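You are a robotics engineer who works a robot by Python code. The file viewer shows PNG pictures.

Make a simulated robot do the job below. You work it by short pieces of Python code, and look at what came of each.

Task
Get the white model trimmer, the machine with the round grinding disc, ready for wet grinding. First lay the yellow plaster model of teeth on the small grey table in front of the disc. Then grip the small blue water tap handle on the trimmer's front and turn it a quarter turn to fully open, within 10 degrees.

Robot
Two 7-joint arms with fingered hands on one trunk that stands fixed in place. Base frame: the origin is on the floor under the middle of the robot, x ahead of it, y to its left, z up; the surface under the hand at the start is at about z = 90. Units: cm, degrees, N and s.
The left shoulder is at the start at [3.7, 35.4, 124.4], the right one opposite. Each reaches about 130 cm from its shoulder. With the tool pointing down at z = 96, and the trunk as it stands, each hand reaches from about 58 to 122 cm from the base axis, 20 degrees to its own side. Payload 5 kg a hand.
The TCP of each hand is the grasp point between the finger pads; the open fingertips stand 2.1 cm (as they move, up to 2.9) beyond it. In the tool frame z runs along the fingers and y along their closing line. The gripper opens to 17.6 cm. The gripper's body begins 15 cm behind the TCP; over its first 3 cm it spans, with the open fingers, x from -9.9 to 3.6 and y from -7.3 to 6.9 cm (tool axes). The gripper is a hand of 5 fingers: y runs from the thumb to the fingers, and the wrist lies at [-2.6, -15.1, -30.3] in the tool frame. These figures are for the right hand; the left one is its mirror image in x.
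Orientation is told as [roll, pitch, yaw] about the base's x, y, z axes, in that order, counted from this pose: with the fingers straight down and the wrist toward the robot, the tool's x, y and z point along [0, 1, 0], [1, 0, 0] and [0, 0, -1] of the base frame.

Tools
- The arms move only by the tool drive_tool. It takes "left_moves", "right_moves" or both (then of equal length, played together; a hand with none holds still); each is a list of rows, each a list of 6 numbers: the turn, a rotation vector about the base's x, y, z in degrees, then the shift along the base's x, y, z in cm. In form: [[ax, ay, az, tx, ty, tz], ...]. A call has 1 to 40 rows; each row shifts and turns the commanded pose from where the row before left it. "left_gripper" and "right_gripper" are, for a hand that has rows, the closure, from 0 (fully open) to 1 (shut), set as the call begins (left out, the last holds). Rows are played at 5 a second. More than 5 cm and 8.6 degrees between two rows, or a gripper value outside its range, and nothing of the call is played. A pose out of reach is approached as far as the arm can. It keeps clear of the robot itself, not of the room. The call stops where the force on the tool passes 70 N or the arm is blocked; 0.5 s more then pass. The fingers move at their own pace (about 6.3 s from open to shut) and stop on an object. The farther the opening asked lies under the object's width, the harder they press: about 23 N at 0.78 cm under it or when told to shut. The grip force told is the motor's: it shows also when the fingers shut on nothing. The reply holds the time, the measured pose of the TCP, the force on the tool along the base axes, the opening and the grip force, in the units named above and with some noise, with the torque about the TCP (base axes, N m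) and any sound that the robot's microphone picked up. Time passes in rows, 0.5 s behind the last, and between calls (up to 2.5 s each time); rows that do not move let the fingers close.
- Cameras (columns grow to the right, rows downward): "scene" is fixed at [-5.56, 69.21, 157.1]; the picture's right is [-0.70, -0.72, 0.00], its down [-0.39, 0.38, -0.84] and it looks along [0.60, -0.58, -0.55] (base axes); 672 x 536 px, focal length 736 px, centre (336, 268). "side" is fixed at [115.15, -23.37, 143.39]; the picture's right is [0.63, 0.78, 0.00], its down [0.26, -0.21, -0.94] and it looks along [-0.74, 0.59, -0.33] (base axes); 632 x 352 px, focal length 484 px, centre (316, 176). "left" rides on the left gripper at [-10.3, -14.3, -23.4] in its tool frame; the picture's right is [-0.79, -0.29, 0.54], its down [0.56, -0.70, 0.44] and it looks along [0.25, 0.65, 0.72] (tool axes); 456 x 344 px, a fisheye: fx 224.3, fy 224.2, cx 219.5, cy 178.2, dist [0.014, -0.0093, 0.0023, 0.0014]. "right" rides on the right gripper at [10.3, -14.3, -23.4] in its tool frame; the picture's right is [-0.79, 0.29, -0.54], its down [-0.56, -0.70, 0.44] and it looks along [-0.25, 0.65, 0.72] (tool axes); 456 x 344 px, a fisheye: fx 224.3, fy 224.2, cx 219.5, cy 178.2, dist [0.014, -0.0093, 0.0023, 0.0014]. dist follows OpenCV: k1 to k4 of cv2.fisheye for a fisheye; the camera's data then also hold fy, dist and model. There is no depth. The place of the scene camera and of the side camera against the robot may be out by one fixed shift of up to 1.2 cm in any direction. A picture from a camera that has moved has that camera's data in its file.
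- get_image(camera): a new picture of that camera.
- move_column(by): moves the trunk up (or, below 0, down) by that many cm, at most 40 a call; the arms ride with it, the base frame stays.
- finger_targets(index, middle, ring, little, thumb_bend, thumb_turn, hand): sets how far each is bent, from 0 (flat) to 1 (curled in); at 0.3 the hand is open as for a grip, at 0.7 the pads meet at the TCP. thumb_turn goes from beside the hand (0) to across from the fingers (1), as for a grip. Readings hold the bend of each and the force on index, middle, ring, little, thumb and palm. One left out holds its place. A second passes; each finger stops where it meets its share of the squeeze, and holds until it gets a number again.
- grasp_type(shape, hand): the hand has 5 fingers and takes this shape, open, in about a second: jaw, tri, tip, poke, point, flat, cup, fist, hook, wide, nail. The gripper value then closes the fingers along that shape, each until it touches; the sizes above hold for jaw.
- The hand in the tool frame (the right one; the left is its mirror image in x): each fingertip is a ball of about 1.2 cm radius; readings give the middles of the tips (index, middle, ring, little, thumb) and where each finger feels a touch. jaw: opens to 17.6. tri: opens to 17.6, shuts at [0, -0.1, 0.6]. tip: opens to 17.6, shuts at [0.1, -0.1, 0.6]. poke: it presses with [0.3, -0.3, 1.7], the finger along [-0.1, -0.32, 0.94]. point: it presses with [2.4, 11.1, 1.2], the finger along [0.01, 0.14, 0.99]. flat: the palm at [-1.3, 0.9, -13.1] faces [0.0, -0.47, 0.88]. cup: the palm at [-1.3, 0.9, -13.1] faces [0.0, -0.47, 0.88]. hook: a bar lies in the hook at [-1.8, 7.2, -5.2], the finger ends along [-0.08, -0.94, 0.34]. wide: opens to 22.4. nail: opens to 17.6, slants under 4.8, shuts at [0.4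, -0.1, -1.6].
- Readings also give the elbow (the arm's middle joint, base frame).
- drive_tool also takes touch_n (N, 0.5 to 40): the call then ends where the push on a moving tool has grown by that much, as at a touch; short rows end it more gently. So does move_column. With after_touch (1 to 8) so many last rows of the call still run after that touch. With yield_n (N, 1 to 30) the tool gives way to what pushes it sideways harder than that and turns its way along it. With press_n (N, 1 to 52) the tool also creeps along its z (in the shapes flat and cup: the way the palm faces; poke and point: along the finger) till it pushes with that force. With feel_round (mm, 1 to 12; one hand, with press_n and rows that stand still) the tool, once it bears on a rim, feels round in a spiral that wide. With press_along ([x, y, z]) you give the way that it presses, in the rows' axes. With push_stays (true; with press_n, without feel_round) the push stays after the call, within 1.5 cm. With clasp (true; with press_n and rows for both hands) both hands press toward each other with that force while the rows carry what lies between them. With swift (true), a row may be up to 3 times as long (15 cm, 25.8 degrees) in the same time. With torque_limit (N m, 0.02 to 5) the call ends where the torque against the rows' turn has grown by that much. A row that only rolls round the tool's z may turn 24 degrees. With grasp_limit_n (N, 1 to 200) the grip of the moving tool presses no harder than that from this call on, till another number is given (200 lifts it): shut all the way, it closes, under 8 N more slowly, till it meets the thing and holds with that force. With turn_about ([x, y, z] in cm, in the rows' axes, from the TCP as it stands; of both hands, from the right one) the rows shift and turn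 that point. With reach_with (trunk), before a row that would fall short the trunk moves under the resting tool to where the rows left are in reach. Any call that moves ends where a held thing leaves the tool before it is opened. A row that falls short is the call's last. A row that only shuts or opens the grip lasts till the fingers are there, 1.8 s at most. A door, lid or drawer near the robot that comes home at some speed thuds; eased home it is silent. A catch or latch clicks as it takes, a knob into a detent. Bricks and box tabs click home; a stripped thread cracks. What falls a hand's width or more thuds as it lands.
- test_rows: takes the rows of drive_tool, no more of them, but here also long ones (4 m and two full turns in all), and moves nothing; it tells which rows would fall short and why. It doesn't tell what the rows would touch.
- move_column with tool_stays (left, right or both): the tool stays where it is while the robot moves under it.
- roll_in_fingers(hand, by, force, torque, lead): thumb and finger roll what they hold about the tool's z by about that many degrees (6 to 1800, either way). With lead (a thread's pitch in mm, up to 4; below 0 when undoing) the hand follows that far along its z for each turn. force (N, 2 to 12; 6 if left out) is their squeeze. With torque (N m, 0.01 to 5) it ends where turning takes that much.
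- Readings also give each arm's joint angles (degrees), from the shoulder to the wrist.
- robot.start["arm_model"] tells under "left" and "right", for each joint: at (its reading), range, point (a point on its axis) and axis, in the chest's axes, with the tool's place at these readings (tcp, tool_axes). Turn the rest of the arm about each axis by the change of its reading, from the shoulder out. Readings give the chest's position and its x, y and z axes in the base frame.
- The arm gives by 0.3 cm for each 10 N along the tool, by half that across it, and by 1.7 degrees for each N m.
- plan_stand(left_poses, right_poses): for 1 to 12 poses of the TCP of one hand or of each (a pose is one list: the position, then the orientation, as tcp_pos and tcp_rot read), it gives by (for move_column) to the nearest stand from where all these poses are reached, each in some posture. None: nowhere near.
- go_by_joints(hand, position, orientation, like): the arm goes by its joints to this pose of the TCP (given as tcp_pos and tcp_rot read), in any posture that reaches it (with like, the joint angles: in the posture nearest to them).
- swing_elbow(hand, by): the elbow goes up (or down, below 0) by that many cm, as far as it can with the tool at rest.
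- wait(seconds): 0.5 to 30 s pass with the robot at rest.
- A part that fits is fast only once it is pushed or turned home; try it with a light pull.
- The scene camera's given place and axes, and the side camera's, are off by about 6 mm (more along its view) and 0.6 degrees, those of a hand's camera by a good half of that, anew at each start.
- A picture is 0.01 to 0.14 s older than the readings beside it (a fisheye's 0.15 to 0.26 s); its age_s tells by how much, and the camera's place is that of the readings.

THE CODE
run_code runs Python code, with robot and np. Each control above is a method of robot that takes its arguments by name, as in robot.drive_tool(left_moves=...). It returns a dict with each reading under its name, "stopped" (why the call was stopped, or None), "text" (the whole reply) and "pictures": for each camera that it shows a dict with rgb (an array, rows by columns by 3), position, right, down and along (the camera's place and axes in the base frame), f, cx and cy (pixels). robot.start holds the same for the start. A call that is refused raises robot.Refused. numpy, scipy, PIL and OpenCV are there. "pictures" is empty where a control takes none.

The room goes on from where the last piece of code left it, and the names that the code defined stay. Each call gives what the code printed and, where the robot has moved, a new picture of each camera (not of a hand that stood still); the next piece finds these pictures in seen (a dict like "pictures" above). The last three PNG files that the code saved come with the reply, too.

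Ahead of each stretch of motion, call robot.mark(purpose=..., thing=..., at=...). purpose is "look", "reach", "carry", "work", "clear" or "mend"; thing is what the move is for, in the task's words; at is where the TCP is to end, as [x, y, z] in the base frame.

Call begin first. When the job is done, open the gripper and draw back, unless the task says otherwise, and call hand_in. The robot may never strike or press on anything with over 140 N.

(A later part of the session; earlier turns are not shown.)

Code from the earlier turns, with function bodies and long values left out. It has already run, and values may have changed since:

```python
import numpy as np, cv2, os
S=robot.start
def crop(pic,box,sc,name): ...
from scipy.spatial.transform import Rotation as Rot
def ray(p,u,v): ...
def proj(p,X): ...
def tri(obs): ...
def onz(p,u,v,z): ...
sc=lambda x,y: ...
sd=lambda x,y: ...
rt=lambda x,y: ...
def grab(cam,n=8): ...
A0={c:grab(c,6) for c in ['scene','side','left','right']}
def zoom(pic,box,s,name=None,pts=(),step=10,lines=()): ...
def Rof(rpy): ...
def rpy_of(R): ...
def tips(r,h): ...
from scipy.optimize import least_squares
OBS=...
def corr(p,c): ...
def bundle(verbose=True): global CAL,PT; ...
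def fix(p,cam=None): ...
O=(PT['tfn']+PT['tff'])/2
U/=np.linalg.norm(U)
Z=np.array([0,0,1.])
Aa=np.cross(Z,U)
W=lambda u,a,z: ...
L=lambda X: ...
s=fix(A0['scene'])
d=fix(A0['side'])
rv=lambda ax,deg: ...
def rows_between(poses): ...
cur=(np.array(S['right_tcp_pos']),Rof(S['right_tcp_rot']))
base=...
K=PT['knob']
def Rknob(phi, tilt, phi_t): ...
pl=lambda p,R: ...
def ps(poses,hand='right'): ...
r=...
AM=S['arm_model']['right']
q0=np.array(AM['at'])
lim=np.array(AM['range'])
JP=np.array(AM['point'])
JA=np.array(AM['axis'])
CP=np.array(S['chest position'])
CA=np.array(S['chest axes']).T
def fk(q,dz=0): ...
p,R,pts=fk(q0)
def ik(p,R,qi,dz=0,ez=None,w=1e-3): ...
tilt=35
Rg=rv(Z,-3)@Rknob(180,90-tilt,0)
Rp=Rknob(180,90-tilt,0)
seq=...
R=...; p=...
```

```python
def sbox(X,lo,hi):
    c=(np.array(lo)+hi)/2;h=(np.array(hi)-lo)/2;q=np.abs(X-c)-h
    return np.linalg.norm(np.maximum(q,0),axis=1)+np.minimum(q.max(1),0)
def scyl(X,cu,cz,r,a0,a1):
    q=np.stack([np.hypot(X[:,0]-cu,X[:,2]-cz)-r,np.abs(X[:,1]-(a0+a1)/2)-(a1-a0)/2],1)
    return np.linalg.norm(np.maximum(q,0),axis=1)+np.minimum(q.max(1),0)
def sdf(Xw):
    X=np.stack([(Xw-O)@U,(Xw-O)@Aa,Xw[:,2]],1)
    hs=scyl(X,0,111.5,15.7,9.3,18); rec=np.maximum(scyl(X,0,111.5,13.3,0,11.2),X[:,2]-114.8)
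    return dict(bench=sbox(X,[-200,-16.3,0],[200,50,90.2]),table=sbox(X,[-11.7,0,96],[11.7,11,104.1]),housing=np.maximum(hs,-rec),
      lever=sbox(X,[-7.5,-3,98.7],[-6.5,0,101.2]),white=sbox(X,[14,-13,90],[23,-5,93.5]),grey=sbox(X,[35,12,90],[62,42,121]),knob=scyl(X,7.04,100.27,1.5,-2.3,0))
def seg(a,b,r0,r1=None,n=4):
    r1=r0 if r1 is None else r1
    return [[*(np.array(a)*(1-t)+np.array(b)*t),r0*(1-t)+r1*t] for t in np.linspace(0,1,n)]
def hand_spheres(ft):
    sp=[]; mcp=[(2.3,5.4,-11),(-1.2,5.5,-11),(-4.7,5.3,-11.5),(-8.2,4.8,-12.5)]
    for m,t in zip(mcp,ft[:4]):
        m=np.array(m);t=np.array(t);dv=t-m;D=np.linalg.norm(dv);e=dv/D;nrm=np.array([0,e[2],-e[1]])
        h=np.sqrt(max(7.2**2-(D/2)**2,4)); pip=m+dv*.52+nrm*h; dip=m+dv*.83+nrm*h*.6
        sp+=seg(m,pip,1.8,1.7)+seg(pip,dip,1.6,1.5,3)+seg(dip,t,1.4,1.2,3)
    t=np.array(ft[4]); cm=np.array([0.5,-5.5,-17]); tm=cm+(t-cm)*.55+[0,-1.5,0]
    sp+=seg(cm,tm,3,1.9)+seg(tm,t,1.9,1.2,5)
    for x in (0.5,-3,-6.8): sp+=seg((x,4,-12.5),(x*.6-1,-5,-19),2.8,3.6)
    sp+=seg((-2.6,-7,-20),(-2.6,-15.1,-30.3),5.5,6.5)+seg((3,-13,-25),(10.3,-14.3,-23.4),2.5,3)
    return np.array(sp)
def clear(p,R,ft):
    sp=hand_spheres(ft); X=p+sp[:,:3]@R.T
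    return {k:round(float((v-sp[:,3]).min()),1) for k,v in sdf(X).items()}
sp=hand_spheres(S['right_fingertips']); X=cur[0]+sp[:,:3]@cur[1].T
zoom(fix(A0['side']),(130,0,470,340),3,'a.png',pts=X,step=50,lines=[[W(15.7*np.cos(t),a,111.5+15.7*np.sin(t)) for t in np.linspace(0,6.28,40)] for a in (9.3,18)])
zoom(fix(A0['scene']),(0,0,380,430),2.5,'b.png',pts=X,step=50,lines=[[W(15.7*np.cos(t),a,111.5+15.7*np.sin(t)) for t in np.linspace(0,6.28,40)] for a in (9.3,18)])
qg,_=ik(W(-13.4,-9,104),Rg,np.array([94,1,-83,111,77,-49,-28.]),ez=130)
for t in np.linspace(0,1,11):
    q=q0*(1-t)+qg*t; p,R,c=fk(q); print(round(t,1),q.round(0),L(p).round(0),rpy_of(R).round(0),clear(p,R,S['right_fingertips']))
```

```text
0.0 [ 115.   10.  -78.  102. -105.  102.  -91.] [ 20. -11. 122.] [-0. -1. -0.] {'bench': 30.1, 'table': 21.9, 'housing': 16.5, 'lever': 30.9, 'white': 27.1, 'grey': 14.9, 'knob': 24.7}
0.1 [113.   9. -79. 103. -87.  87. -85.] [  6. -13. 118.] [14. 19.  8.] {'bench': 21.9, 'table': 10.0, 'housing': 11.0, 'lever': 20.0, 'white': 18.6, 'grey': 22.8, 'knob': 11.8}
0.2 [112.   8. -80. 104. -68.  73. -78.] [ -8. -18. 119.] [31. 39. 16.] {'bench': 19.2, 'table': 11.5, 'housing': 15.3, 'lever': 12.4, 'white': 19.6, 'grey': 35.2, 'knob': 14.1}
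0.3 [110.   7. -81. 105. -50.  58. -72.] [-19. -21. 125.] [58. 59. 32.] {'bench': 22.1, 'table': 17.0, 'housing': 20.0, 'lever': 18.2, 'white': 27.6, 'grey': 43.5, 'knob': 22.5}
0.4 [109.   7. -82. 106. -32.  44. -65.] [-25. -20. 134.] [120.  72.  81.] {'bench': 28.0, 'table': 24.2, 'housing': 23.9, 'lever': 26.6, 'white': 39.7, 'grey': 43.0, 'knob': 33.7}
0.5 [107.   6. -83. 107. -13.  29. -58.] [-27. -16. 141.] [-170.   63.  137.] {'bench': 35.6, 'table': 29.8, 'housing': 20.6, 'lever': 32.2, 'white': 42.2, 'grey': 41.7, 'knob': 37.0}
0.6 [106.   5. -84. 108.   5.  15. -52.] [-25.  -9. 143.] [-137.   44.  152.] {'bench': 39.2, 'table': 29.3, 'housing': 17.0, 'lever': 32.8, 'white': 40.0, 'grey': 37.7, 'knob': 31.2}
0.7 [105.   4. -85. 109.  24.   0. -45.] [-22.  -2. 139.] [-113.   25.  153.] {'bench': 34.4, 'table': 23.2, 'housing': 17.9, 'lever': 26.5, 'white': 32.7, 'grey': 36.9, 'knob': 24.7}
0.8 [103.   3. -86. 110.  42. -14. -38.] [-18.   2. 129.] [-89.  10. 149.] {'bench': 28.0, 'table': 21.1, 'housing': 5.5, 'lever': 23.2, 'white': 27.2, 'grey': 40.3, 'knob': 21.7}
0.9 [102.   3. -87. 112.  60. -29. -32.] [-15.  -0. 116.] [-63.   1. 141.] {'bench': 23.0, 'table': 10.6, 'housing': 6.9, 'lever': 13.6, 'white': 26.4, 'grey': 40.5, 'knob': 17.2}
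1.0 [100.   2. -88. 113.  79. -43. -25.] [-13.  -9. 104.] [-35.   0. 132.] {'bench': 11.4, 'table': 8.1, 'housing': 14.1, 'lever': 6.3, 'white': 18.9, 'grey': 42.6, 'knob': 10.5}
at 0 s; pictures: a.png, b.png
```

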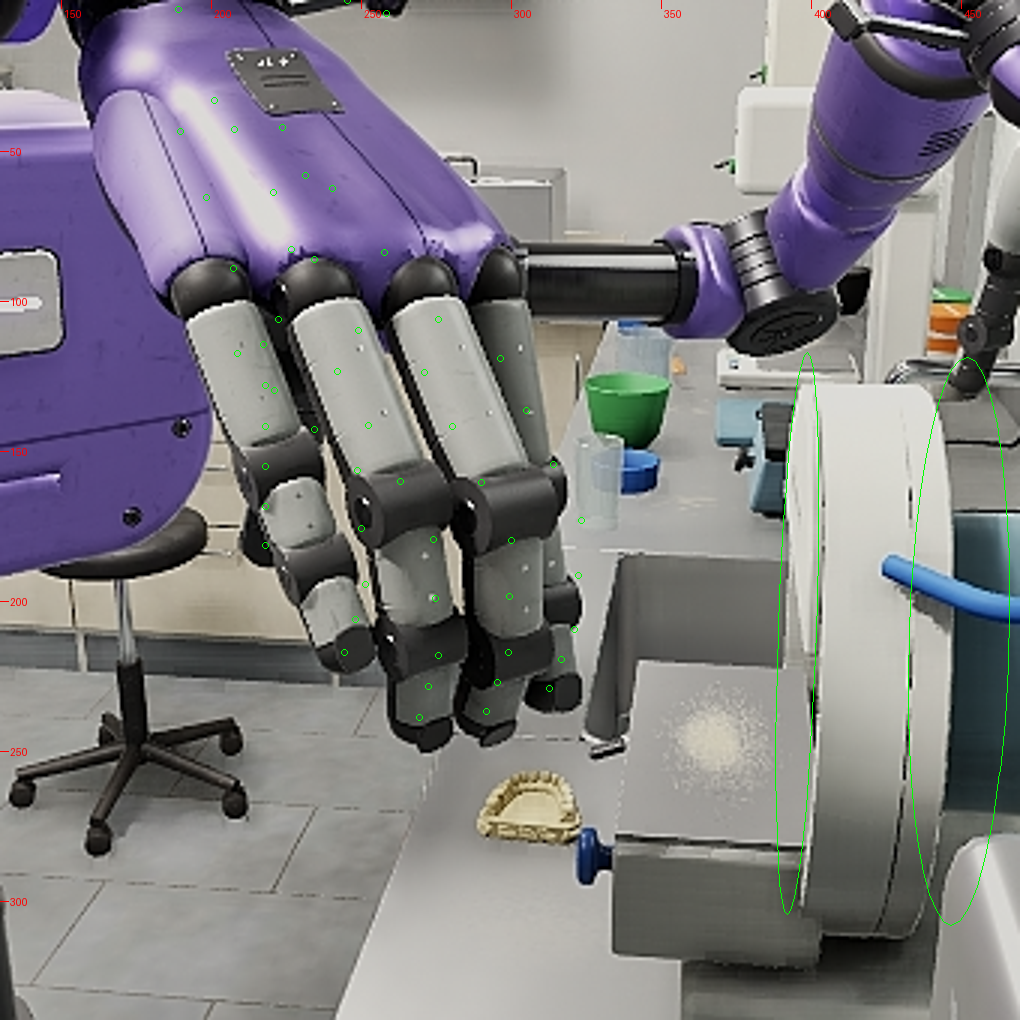

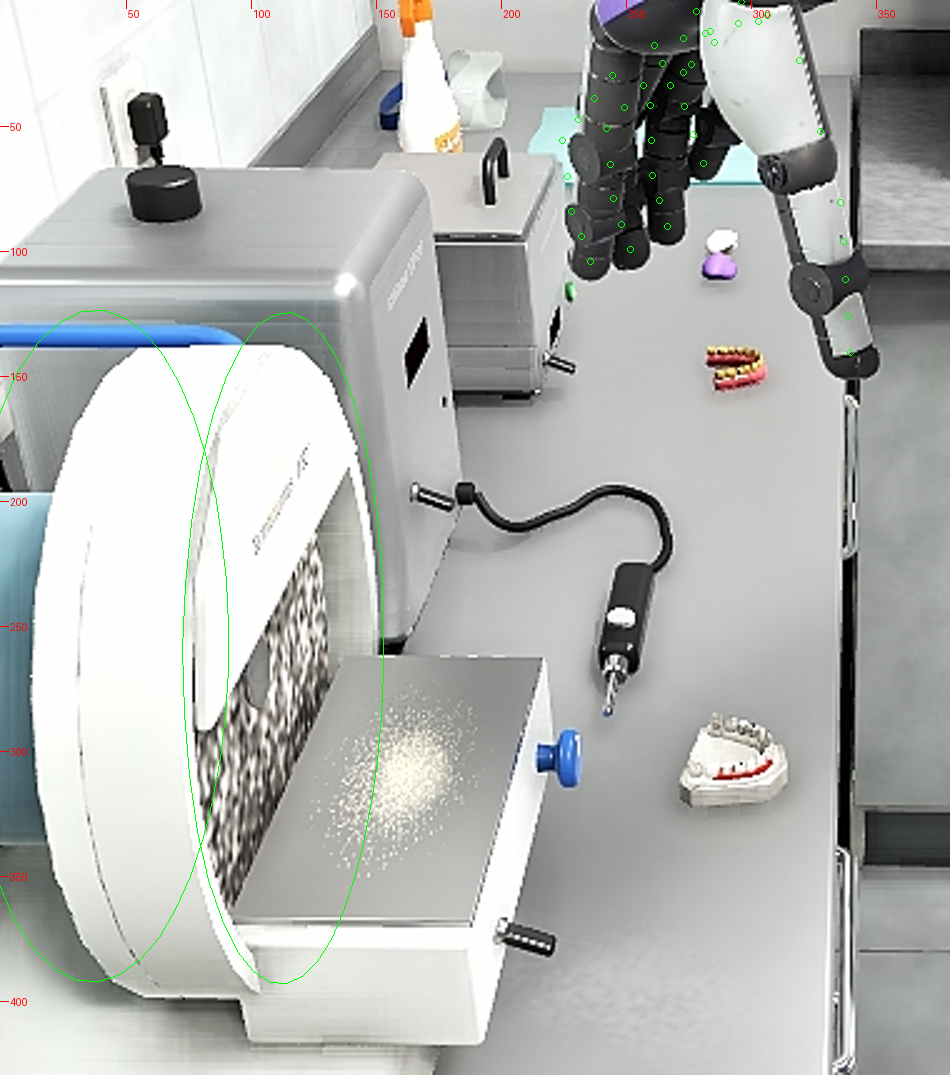

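```python
def ftips(gap):
    g=gap/2+1.2; zz=0.6+0.9*(1-((g-5.6)/4.4)**2)
    return [[.2,g,zz],[-2.6,g,zz],[-5,g,zz-.7],[-7.5,g,zz-3],[0,-g,zz-.2]]
def short(t): return t.split('\n')[0][:230]
tilt=38
Rg=rv(Z,-3)@Rknob(180,90-tilt,0); Rp=Rknob(180,90-tilt,0)
pre=(W(-13.4,-11,102),Rg)
qb,e=ik(*pre,np.array([94,1,-83,111,-103,49,152.]),ez=130); print(qb,e)
way=[cur]
for t in np.linspace(0,1,9)[1:]:
    q=q0*(1-t)+qb*t; p,R,c=fk(q); ps_=cur[0]*(1-t)+pre[0]*t+Z*8*np.sin(np.pi*t)
    way.append((ps_,R)); print(round(t,2),L(p).round(0),L(ps_).round(0),rpy_of(R).round(0),clear(ps_,R,S['right_fingertips']))
mid=[(W(-13.4,-7.9,92.7),Rg),(W(-13.4,-8,110),Rg),(W(0,4,110),Rp),(W(0,4,106.6),Rp),(W(0,1,112),Rp)]
for p,R in mid: print(L(p),clear(p,R,ftips(8.5)))
print(short(robot.test_rows(right_moves=rows_between(way+mid))['text']))
for ph0,tl_ in [(180,0),(180,20),(195,0),(195,20),(210,0),(180,40)]:
    R1=Rknob(ph0,tl_,0)
    kn=[(W(5,-8,110),Rp),(K-6*R1[:,2],R1),(K,R1)]+[(K,Rknob(ph0+d,tl_,0)) for d in (30,60,95)]
    print(ph0,tl_,short(robot.test_rows(right_moves=rows_between(way+mid+kn))['text']),[clear(p,R,ftips(3))['bench'] for p,R in kn[2:]])
print('direct')
for ph0,tl_ in [(60,0),(45,0),(75,0),(60,20),(30,-10)]:
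    R1=Rknob(ph0,tl_,0)
    kn=[(W(5,-8,110),Rp),(K-6*R1[:,2],R1),(K,R1)]+[(K,Rknob(ph0+d,tl_,0)) for d in (30,60,95)]
    print(ph0,tl_,short(robot.test_rows(right_moves=rows_between([cur,pre]+mid+kn))['text']),[clear(p,R,ftips(3))['bench'] for p,R in kn[2:]])
```

```text
[ 100.46    3.36  -91.01  117.86 -110.5    40.42  161.83] 0.0001110793386549144
0.12 [ 15.  -6. 120.] [ 17. -10. 122.] [ 22.   6. -18.] {'bench': 27.6, 'table': 20.6, 'housing': 16.3, 'lever': 26.9, 'white': 24.8, 'grey': 16.5, 'knob': 22.6}
0.25 [ 10.  -2. 119.] [ 13. -10. 122.] [ 39.  22. -33.] {'bench': 24.1, 'table': 17.2, 'housing': 16.3, 'lever': 26.3, 'white': 20.8, 'grey': 21.2, 'knob': 20.3}
0.38 [  7.   1. 119.] [  8. -10. 121.] [ 49.  43. -47.] {'bench': 20.4, 'table': 13.2, 'housing': 17.1, 'lever': 23.5, 'white': 17.1, 'grey': 27.0, 'knob': 14.7}
0.5 [  4.   2. 117.] [  4. -10. 120.] [ 43.  67. -71.] {'bench': 17.0, 'table': 11.4, 'housing': 16.3, 'lever': 15.5, 'white': 15.8, 'grey': 33.9, 'knob': 11.1}
0.62 [  2.   1. 114.] [ -0. -10. 117.] [ -33.   74. -162.] {'bench': 14.4, 'table': 11.2, 'housing': 15.7, 'lever': 10.3, 'white': 17.5, 'grey': 38.5, 'knob': 11.7}
0.75 [ -2.  -2. 110.] [ -5. -11. 112.] [-58.  51. 157.] {'bench': 12.1, 'table': 10.8, 'housing': 15.9, 'lever': 9.0, 'white': 24.5, 'grey': 37.9, 'knob': 17.4}
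0.88 [ -7.  -6. 105.] [ -9. -11. 107.] [-53.  24. 144.] {'bench': 10.8, 'table': 10.4, 'housing': 17.1, 'lever': 12.4, 'white': 21.5, 'grey': 39.5, 'knob': 12.2}
1.0 [-13. -11. 102.] [-13. -11. 102.] [-38.   0. 132.] {'bench': 9.4, 'table': 10.1, 'housing': 16.3, 'lever': 7.7, 'white': 18.0, 'grey': 43.6, 'knob': 11.4}
[-13.4  -7.9  92.7] {'bench': -0.0, 'table': 6.2, 'housing': 12.6, 'lever': 6.5, 'white': 19.3, 'grey': 44.1, 'knob': 14.2}
[-13.4  -8.  110. ] {'bench': 17.3, 'table': 7.7, 'housing': 11.3, 'lever': 7.8, 'white': 25.6, 'grey': 45.9, 'knob': 15.4}
[ -0.   4. 110.] {'bench': 17.3, 'table': 3.4, 'housing': -0.9, 'lever': 7.7, 'white': 19.0, 'grey': 27.8, 'knob': 7.6}
[ -0.    4.  106.6] {'bench': 13.9, 'table': -0.0, 'housing': -0.0, 'lever': 4.9, 'white': 16.5, 'grey': 26.8, 'knob': 5.1}
[  0.   1. 112.] {'bench': 19.3, 'table': 5.4, 'housing': 2.1, 'lever': 8.5, 'white': 19.4, 'grey': 30.0, 'knob': 8.3}
every row is in reach
180 0 every row is in reach [5.8, 3.6, 1.4, -0.6]
180 20 every row is in reach [8.2, 4.9, 2.1, -0.8]
195 0 every row is in reach [4.6, 2.3, 0.9, -2.2]
195 20 every row is in reach [6.7, 3.3, 1.3, -2.7]
210 0 every row is in reach [3.6, 1.4, 0.0, -3.0]
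180 40 every row is in reach [8.0, 5.9, 2.8, -0.8]
direct
60 0 right hand would fall short: row 8, 9, 10, 11, 12 (row 8: joint 5, 7 at its end (1 is at the shoulder); short by 2.9 cm and 37.0 degrees; another posture of the arm reaches the last pose; with reach_with the robot looks for a plac [0.6, 0.7, 2.1, 4.7]
45 0 right hand would fall short: row 8, 9, 10, 11, 12 (row 8: joint 5, 7 at its end (1 is at the shoulder); short by 1.1 cm and 16.0 degrees; another posture of the arm reaches the last pose; with reach_with the robot looks for a plac [0.8, 0.5, 1.2, 3.6]
75 0 right hand would fall short: row 8, 9, 10, 11, 12 (row 8: joint 5, 7 at its end (1 is at the shoulder); short by 3.7 cm and 41.0 degrees; another posture of the arm reaches the last pose; with reach_with the robot looks for a plac [0.5, 1.2, 3.3, 5.8]
60 20 right hand would fall short: row 11, 12 (row 11: joint 5, 7 at its end (1 is at the shoulder); short by 0.2 cm and 8.0 degrees; another posture of the arm reaches the last pose; with reach_with the robot looks for a place from whi [-2.2, -1.0, 3.7, 7.4]
30 -10 right hand would fall short: row 8, 9, 10, 11, 12 (row 8: joint 5, 7 at its end (1 is at the shoulder); short by 3.1 cm and 55.0 degrees; another posture of the arm reaches the last pose; with reach_with the robot looks for a plac [3.7, 1.6, 0.9, 1.2]
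at 0 s; pictures: scene, side
```

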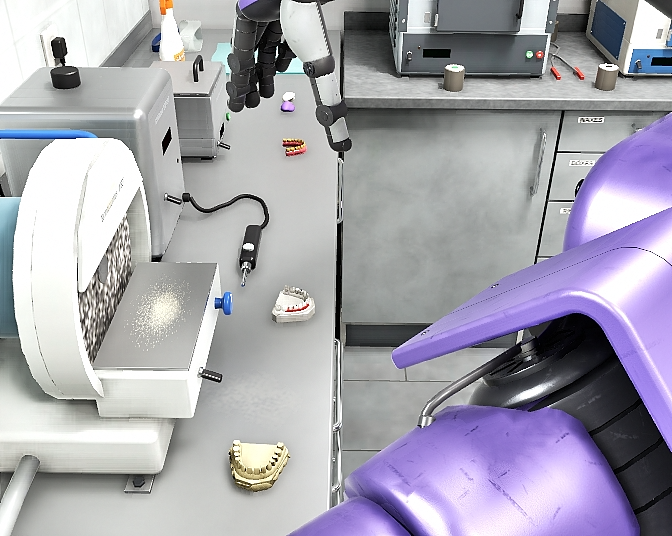

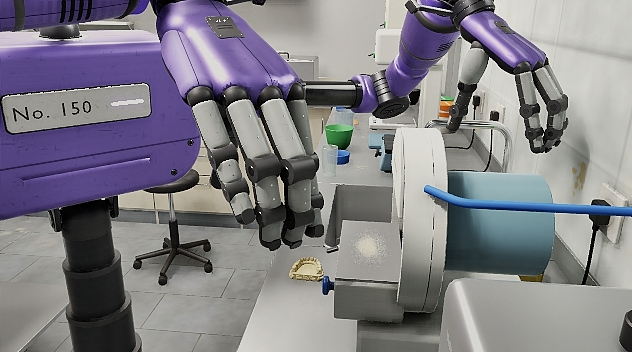

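```python
def show(r):
    p=np.array(r['right_tcp_pos'])
    print('t',r['time_s'],'stopped',r['stopped'],'L',L(p),'pos',p,'rot',r['right_tcp_rot'])
    for k in r:
        if k.startswith('right_') and k not in('right_tcp_pos','right_tcp_rot'): print('  ',k[6:],r[k])
        elif not k.startswith(('left_','right_')) and k not in ('text','pictures','stopped','time_s','chest axes','trunk travel left (down, up)'): print('  ',k,r[k])
fl=lambda v:[round(float(x),2) for x in v]
robot.mark(purpose='reach',thing='yellow plaster model of teeth',at=fl(W(-13.4,-7.9,92.7)))
r=robot.grasp_type(shape='tip',hand='right'); show(r)
```

```text
t 0.9 stopped None L [ 21.6   -9.44 121.09] pos [ 65.9    7.38 121.09] rot [-0.2, 0.1, -0.3]
   ft_force [-1.0, 1.1, 0.6]
   torque [-0.07, -0.01, -0.05]
   finger_gap 16.84
   grip_force 0.0
   shape tip
   bend [0.3, 0.9, 0.94, 0.92, 0.31, 0.97]
   finger forces [0.0, 0.1, 0.0, 0.0, 0.0, 0.0]
   fingertips [[0.09, 9.97, 0.49], [-1.59, -0.6, -7.38], [-4.39, -1.16, -9.3], [-6.44, -1.58, -9.6], [-0.06, -10.11, 0.37]]
   joint angles [114.7, 9.8, -78.3, 101.6, -105.0, 101.8, -91.4]
   elbow [50.08, -40.59, 142.6]
   chest position [3.44, -0.04, 124.45]
at 1 s; pictures: scene, right, side
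```

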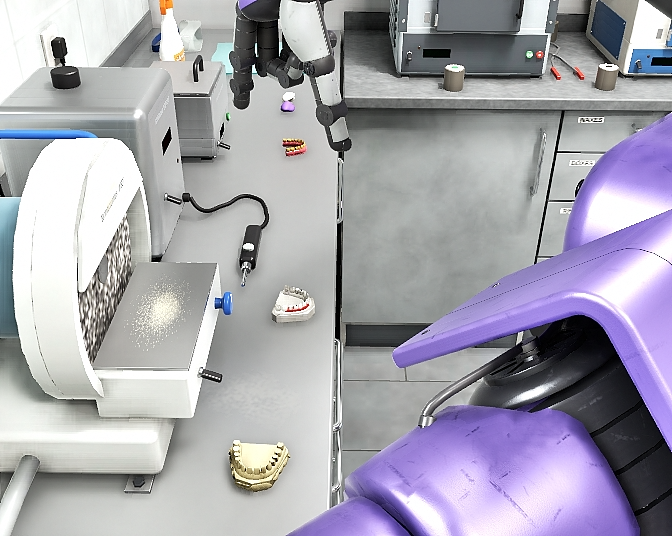

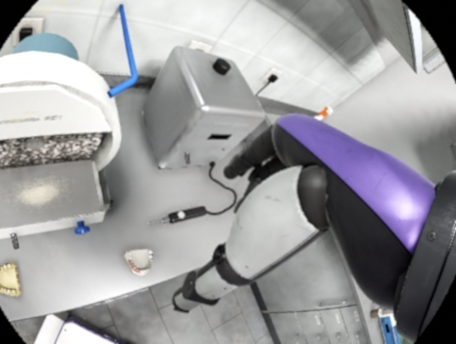

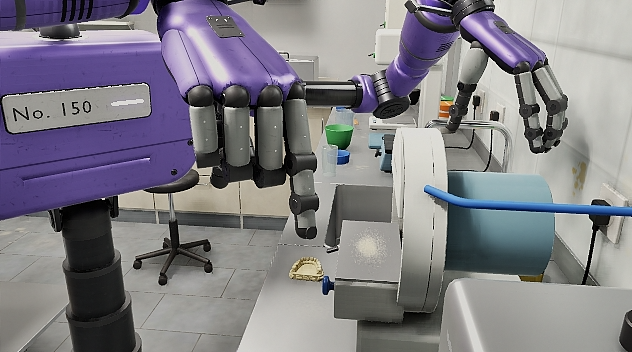

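```python
def ease(n,ramp=.25):
    t=(np.arange(n)+.5)/n; v=np.minimum(1,np.minimum(t,1-t)/ramp+.12); return np.cumsum(v)/v.sum()
def chk(rows):
    a=np.array(rows); return len(a),np.linalg.norm(a[:,:3],axis=1).max().round(2),np.linalg.norm(a[:,3:],axis=1).max().round(2)
def minclear(path,ft):
    cs=[clear(p,R,ft) for p,R in path]; return {k:min(c[k] for c in cs) for k in cs[0]}
def ftips(gap):
    g=gap/2+1.2; zz=0.6+0.9*(1-((g-5.6)/4.4)**2)
    return [[.1,g,zz],[-1.6,1,-5],[-4.4,1,-6],[-7,1,-7.5],[0,-g,zz-.2]]
cur=(np.array([65.91,7.37,121.06]),Rof([0,0.1,-0.1]))
pre=(W(-13.4,-10,100),Rg)
qb,e=ik(*pre,np.array([94,1,-83,111,-103,49,152.]),ez=130)
E0=Rot.from_matrix(cur[1]@fk(q0)[1].T).as_rotvec()
path=[cur]
for t in ease(40,.15):
    q=q0*(1-t)+qb*t; p,R,c=fk(q); R=Rot.from_rotvec(E0*(1-t)).as_matrix()@R
    path.append((cur[0]*(1-t)+pre[0]*t+Z*8*np.sin(np.pi*t)+Aa*3*np.sin(np.pi*t),R))
path[-1]=pre
rows=rows_between(path); print(chk(rows),minclear(path,ftips(14)))
tt=robot.test_rows(right_moves=rows)['text']; print(short(tt))
if tt.startswith('every row'):
    r=robot.drive_tool(right_moves=rows,right_gripper=0.5); cur=pre; show(r); print(cur[0],rpy_of(cur[1]))
```

```text
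(40, np.float64(7.2), np.float64(1.64)) {'bench': 7.6, 'table': 6.6, 'housing': 12.1, 'lever': 5.3, 'white': 15.7, 'grey': 14.3, 'knob': 8.4}
every row is in reach
t 12.1 stopped None L [-13.48 -10.23 100.05] pos [ 40.5   31.59 100.05] rot [-38.1, -0.2, 132.2]
   ft_force [-0.1, -0.1, -0.2]
   torque [-0.01, -0.03, -0.06]
   finger_gap 8.74
   grip_force 0.0
   shape tip
   bend [0.5, 0.93, 0.95, 0.96, 0.5, 1.0]
   finger forces [0.1, 0.0, 0.0, 0.0, 0.0, 0.0]
   fingertips [[-0.03, 5.6, 0.71], [-1.5, -0.58, -8.11], [-4.33, -1.29, -9.64], [-6.4, -1.4, -10.75], [-0.05, -5.79, 0.5]]
   joint angles [71.2, -1.9, -71.8, 118.5, -120.4, 68.4, 147.1]
   elbow [50.4, -30.3, 106.22]
   right joints allow a turn about the tool's z of [40.0, -90.0]
   chest position [3.45, -0.06, 124.41]
[ 40.72  31.7  100.  ] [-38.     0.   132.08]
at 12 s; pictures: scene, right, side
```

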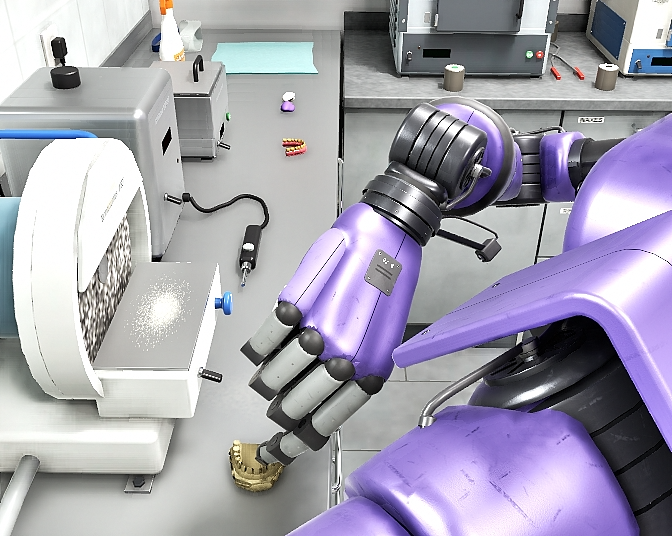

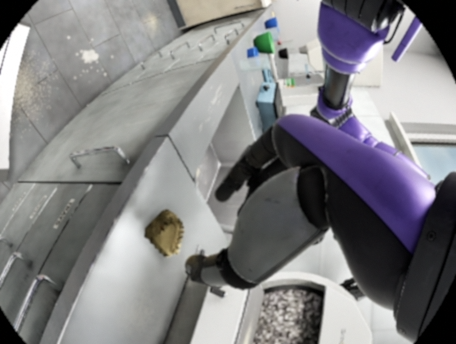

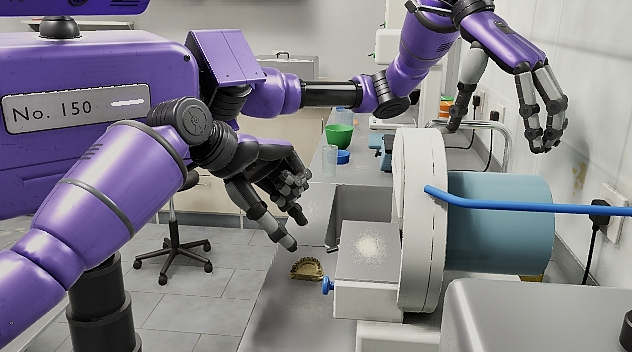

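```python
def grabs(cs=('scene','side','right'),n=5):
    D={c:grab(c,n) for c in cs}
    for c in D: D[c]['cam']=c
    return D
A1=grabs(); r1=r; t1=tips(r,'right'); print([L(x) for x in t1])
poly=[(-10.2,-4.5),(-11.5,-3.6),(-15.7,-5.0),(-16.4,-6.9),(-15.8,-9.2),(-12.0,-10.9),(-10.5,-9.9),(-10.2,-4.5)]
ln=[[W(u,a,z) for u,a in poly] for z in (90.2,91.7)]
pp=[PT[n] for n in ('molL','molR','incis','lever','tfn','bolt')]+[t1[0],t1[4]]
zoom(fix(A1['right']),(130,175,260,305),8,'a.png',pts=pp,lines=ln)
zoom(fix(A1['side']),(250,190,350,300),9,'b.png',pts=pp,lines=ln)
q=dict(fix(A1['right'])); q['rgb']=255*(q['rgb']/255)**.7
zoom(q,(135,200,195,265),15,'c.png')
```

```text
[array([-19.05,  -9.49,  99.53]), array([-13.07, -14.08, 107.36]), array([-12.29, -12.84, 110.3 ]), array([-12.12, -11.9 , 112.45]), array([ -7.68, -10.17,  99.67])]
at 12 s; pictures: a.png, b.png, c.png
```

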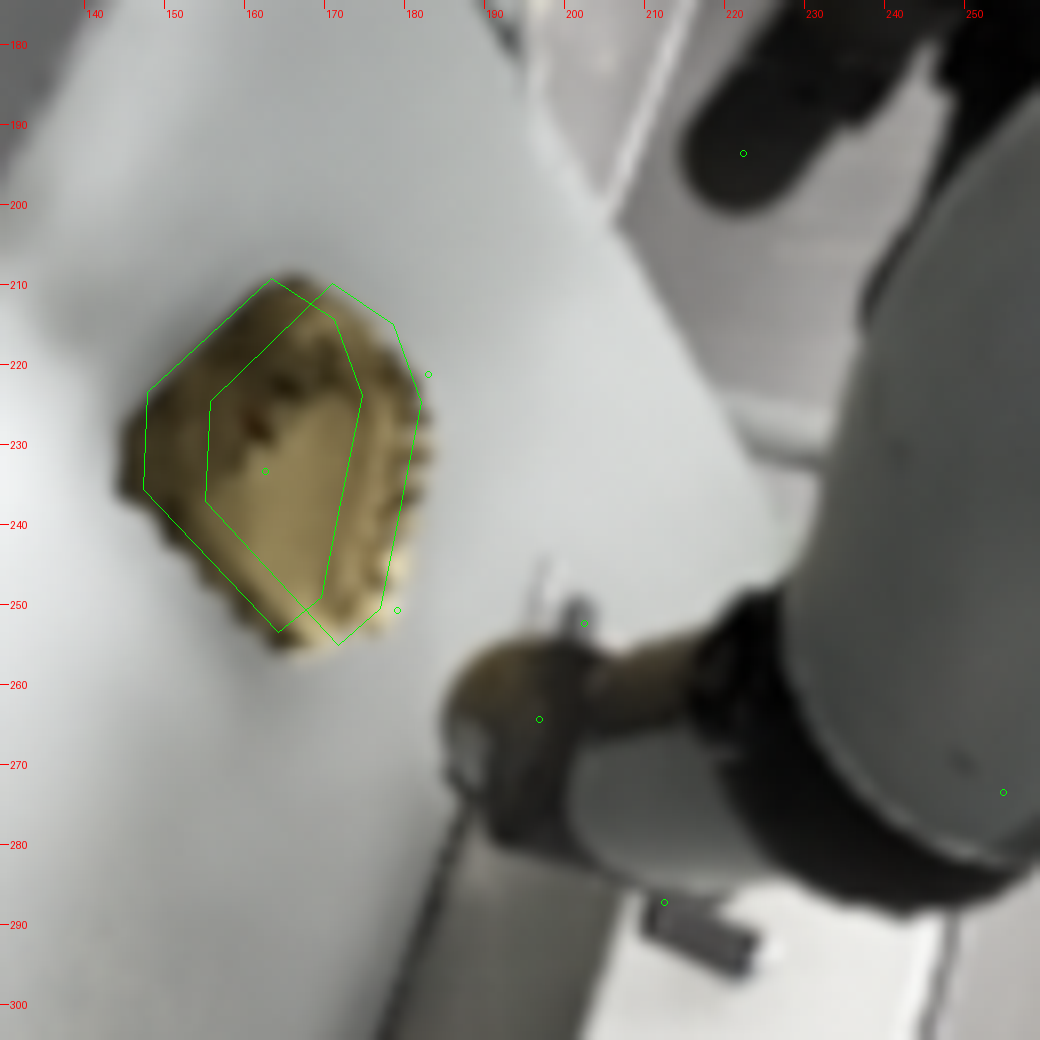

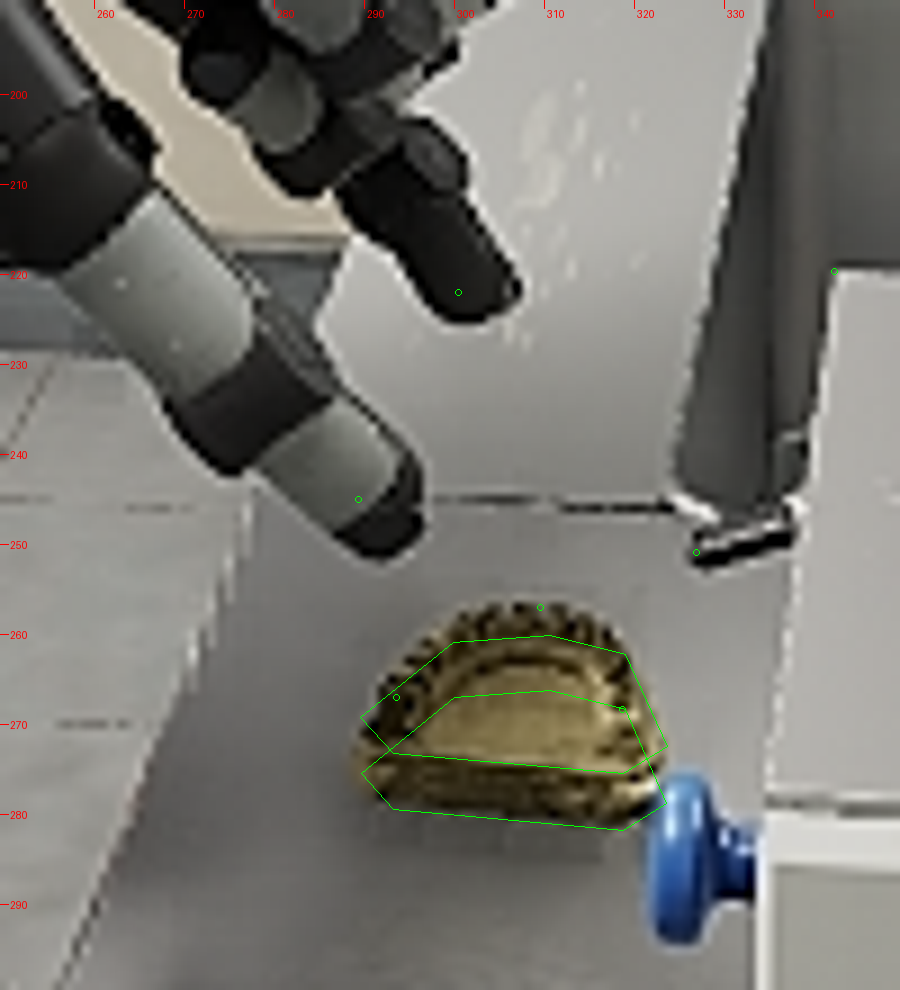

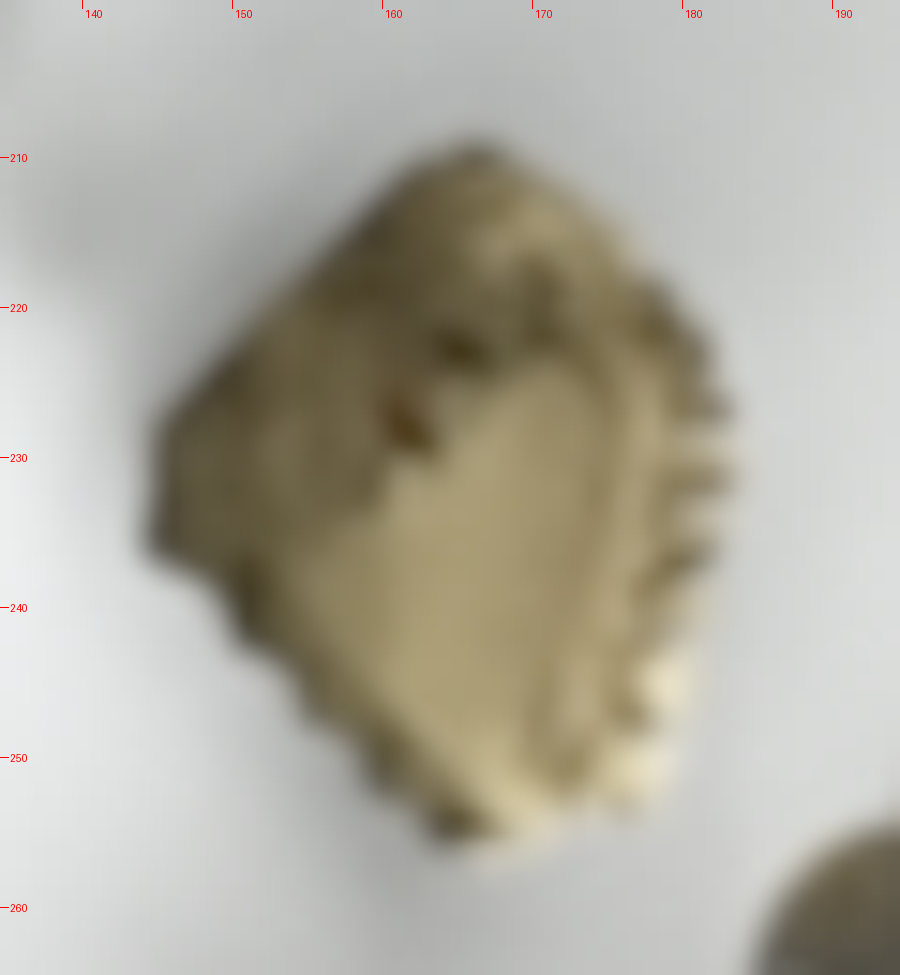

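```python
OBS['molL'].append((A1['right'],177,251)); OBS['lever'].append((A1['right'],210.5,289)); OBS['bolt'].append((A1['right'],201.7,252))
bundle(False)
for n in ('molL','molR','incis','lever','bolt','knob','tfn','tff'): print(n,L(PT[n]))
def meas(r): return np.array(r['right_tcp_pos']),Rof(r['right_tcp_rot'])
def lin(a,b,n,ramp=.25):
    v=Rot.from_matrix(b[1]@a[1].T).as_rotvec()
    return [a]+[(a[0]*(1-t)+b[0]*t,Rot.from_rotvec(v*t).as_matrix()@a[1]) for t in ease(n,ramp)]
mc=(L(PT['molL'])+L(PT['molR']))/4+L(PT['incis'])/2; print('centre',mc)
off=np.array([-0.04,-0.1,0.6])
tgt=W(mc[0]-0.08,mc[1],92.1)-Rg@off
m=meas(r1)
r=robot.drive_tool(right_moves=rows_between(lin((m[0],Rg),(tgt,Rg),9))); print(L(tgt),L(meas(r)[0]),r['stopped'],r['right_ft_force'],r['right_finger forces'])
r=robot.drive_tool(right_moves=[[0,0,0,0,0,-0.1]]*13+[[0,0,0,0,0,0.15]],touch_n=2.5,after_touch=1); show(r); print([L(x) for x in tips(r,'right')[[0,4]]])
```

```text
molL [-11.01  -4.69  92.69]
molR [-11.12  -9.99  92.6 ]
incis [-15.12  -7.09  92.96]
lever [-6.79 -2.68 99.11]
bolt [-15.77   6.2   90.98]
knob [  7.17  -1.76 100.19]
tfn [-10.79  -0.01 104.15]
tff [ 11.02  -0.04 104.08]
centre [-13.09  -7.22  92.8 ]
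[-13.3   -7.61  92.55] [-13.41  -7.5   92.76] None [0.5, -0.4, 0.2] [0.0, 0.0, 0.1, 0.0, 0.0, 0.0]
t 17.0 stopped None L [-13.31  -7.63  92.3 ] pos [42.46 33.31 92.3 ] rot [-38.0, -0.2, 132.2]
   ft_force [0.4, 0.2, 0.4]
   torque [-0.03, 0.01, 0.0]
   finger_gap 8.75
   grip_force 0.0
   shape tip
   bend [0.5, 0.93, 0.95, 0.96, 0.5, 1.0]
   finger forces [0.0, 0.0, 0.0, 0.0, 0.0, 0.0]
   fingertips [[-0.03, 5.6, 0.71], [-1.5, -0.58, -8.11], [-4.33, -1.29, -9.64], [-6.4, -1.4, -10.75], [-0.05, -5.79, 0.5]]
   joint angles [66.1, -0.9, -76.5, 114.1, -124.5, 63.2, 142.1]
   elbow [48.1, -31.29, 101.53]
   right joints allow a turn about the tool's z of [40.0, -90.0]
   a touch in row 8; it went on from row 14 
   chest position [3.46, 0.05, 124.36]
[array([-18.88,  -6.89,  91.78]), array([-7.51, -7.57, 91.92])]
at 17 s; pictures: scene, right, side
```

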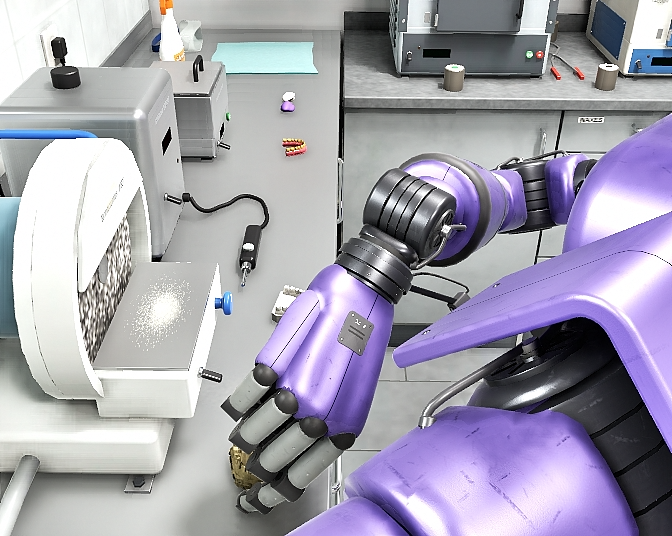

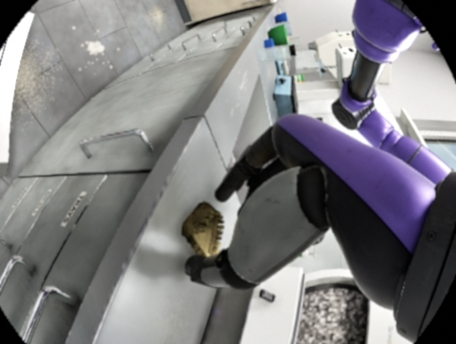

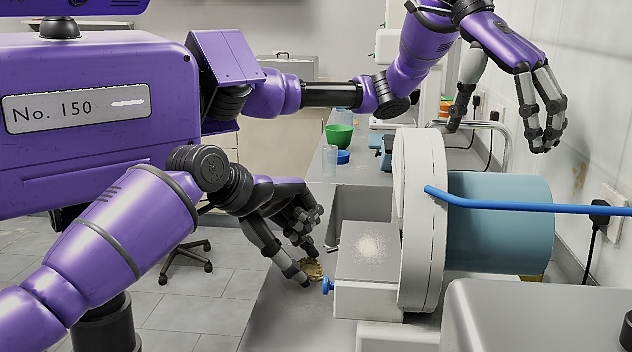

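```python
A2=grabs(); r2=r; t2=tips(r,'right')
ln=[[W(u+.12,a-.06,z) for u,a in poly] for z in (90.1,91.6)]
pp=[PT[n] for n in ('molL','molR','incis','lever','tfn')]+[t2[0],t2[4]]
def gam(p,g=.7):
    q=dict(fix(p)); q['rgb']=255*(np.clip(q['rgb'],0,255)/255)**g; return q
zoom(gam(A2['right']),(160,165,290,310),7,'a.png',pts=pp,lines=ln)
zoom(gam(A2['side']),(265,225,345,305),12,'b.png',pts=pp)
zoom(gam(A2['scene']),(210,430,310,530),9,'c.png',pts=pp)
```

```text
at 17 s; pictures: a.png, b.png, c.png
```

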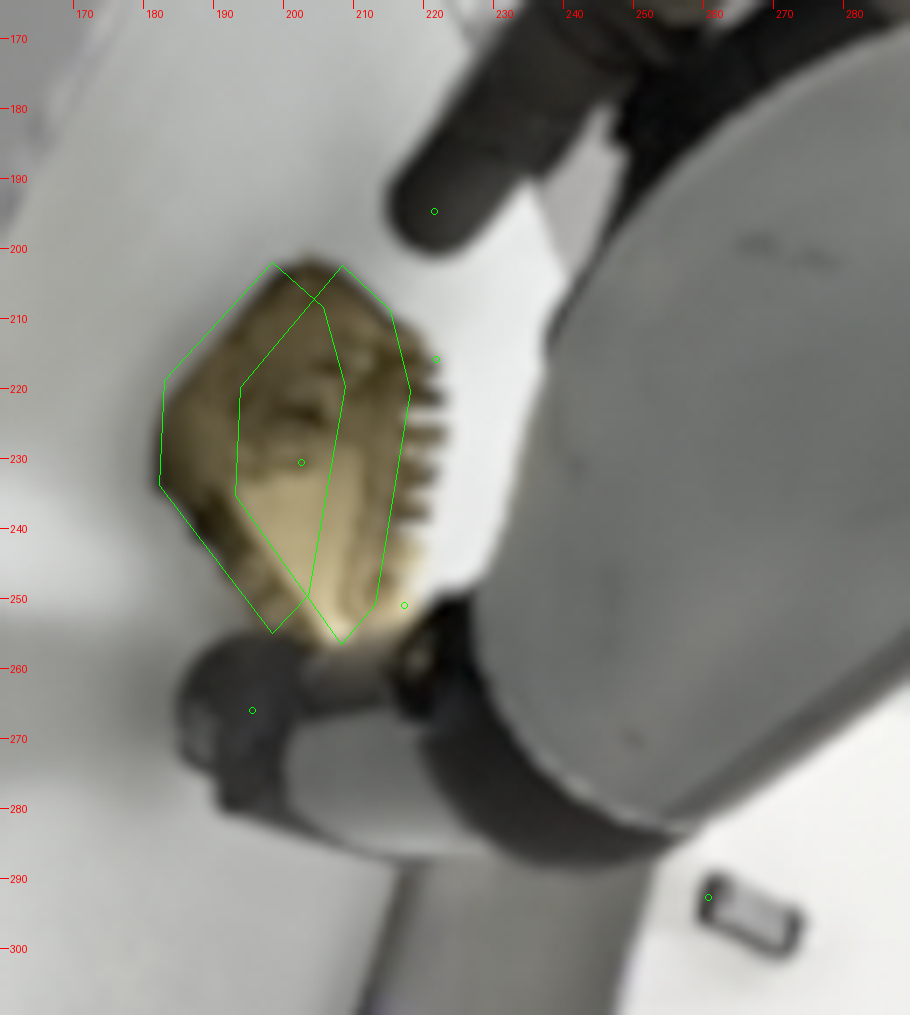

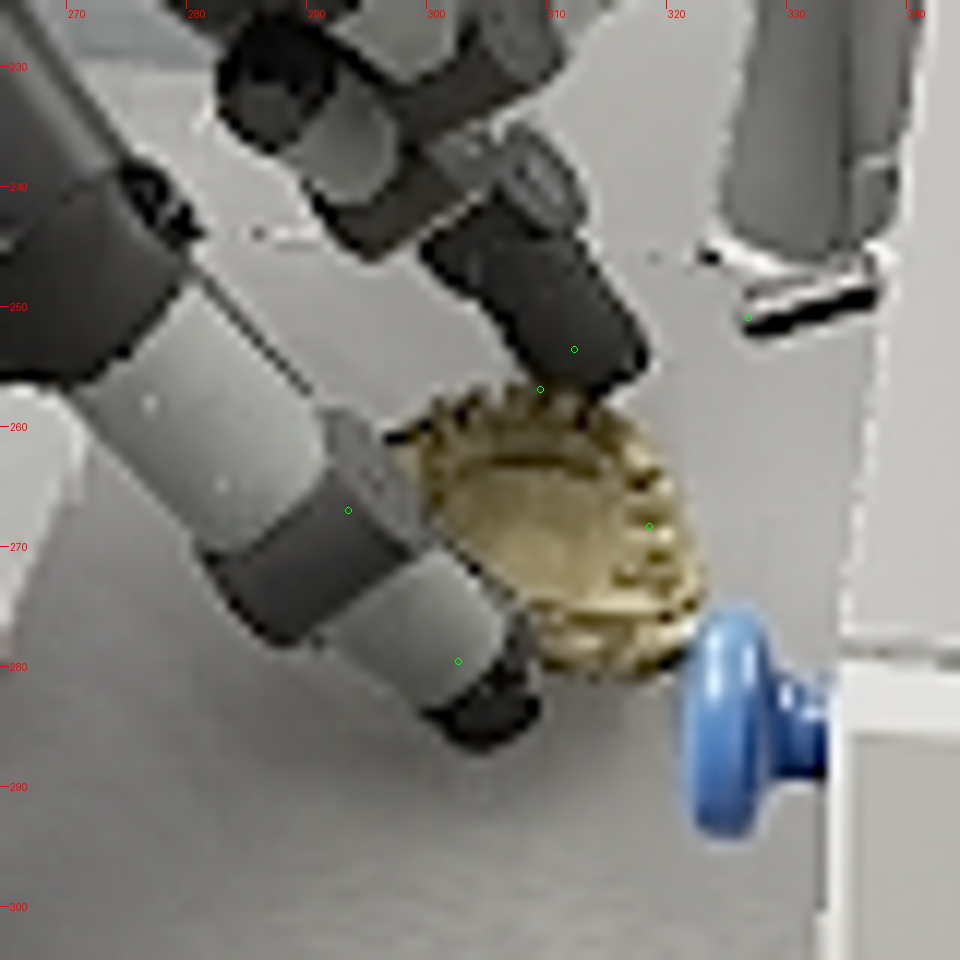

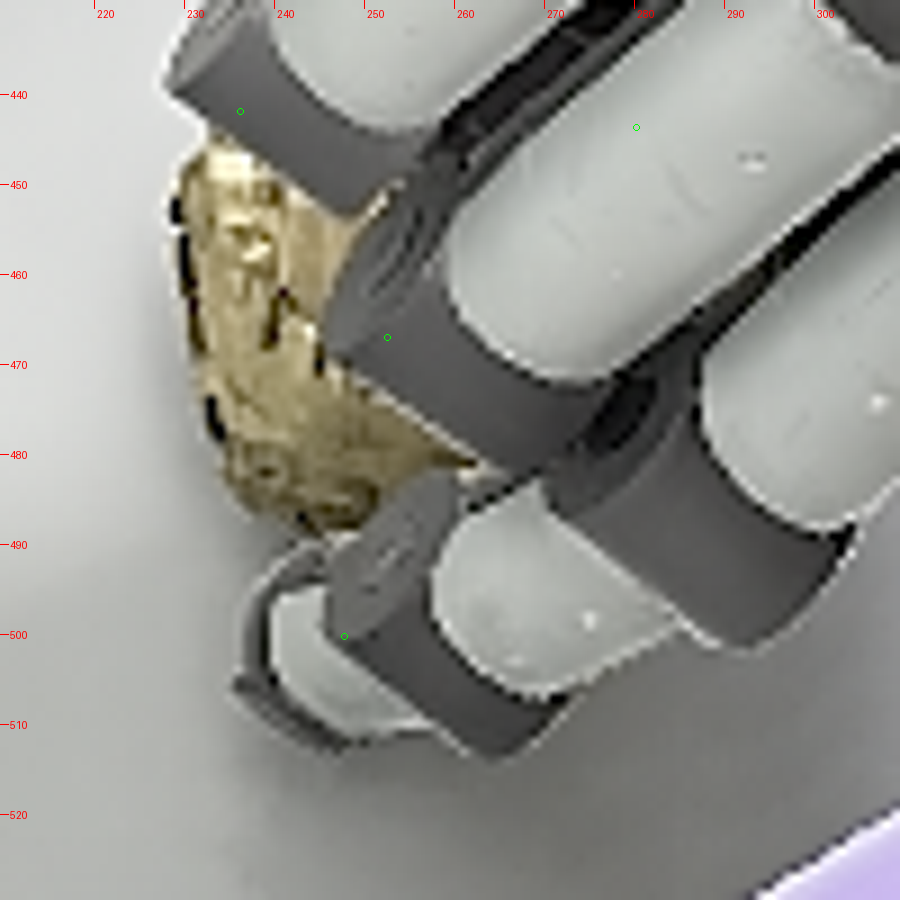

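```python
r=robot.drive_tool(right_moves=[[0,0,0,0,0,-0.05]]*2+[[0]*6]*8,right_gripper=1.0,grasp_limit_n=12); show(r); print([L(x) for x in tips(r,'right')[[0,4]]])
A3=grabs(n=3); r3=r; t3=tips(r,'right')
pp=[PT[n] for n in ('molL','molR','incis')]+[t3[0],t3[4]]
zoom(gam(A3['right']),(160,165,270,295),7,'a.png',pts=pp)
zoom(gam(A3['side']),(265,225,345,305),10,'b.png',pts=pp)
```

```text
t 20.6 stopped None L [-13.34  -7.45  92.23] pos [42.57 33.46 92.23] rot [-38.0, -0.1, 132.2]
   ft_force [0.1, -0.2, 0.9]
   mean force [-0.18, -0.42, 1.16]
   torque [-0.04, -0.08, -0.01]
   finger_gap 5.48
   grip_force 11.8
   shape tip
   bend [0.57, 1.0, 1.0, 1.0, 0.57, 1.0]
   finger forces [10.6, 0.1, 0.1, 0.1, 10.8, 0.0]
   fingertips [[-0.03, 3.99, 0.72], [-1.44, -0.42, -10.32], [-4.35, -0.75, -11.46], [-6.53, -0.99, -12.39], [0.0, -4.24, 0.54]]
   touch [[0.21, 2.97, 0.92], None, None, None, [0.24, -3.11, 0.8]]
   joint angles [66.1, -0.9, -76.5, 114.1, -124.6, 63.2, 142.1]
   elbow [48.11, -30.72, 101.74]
   right joints allow a turn about the tool's z of [40.0, -90.0]
   chest position [3.45, 0.04, 124.37]
[array([-17.3 ,  -6.78,  91.69]), array([-9.09, -7.33, 91.8 ])]
at 21 s; pictures: scene, right, side, a.png, b.png
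```

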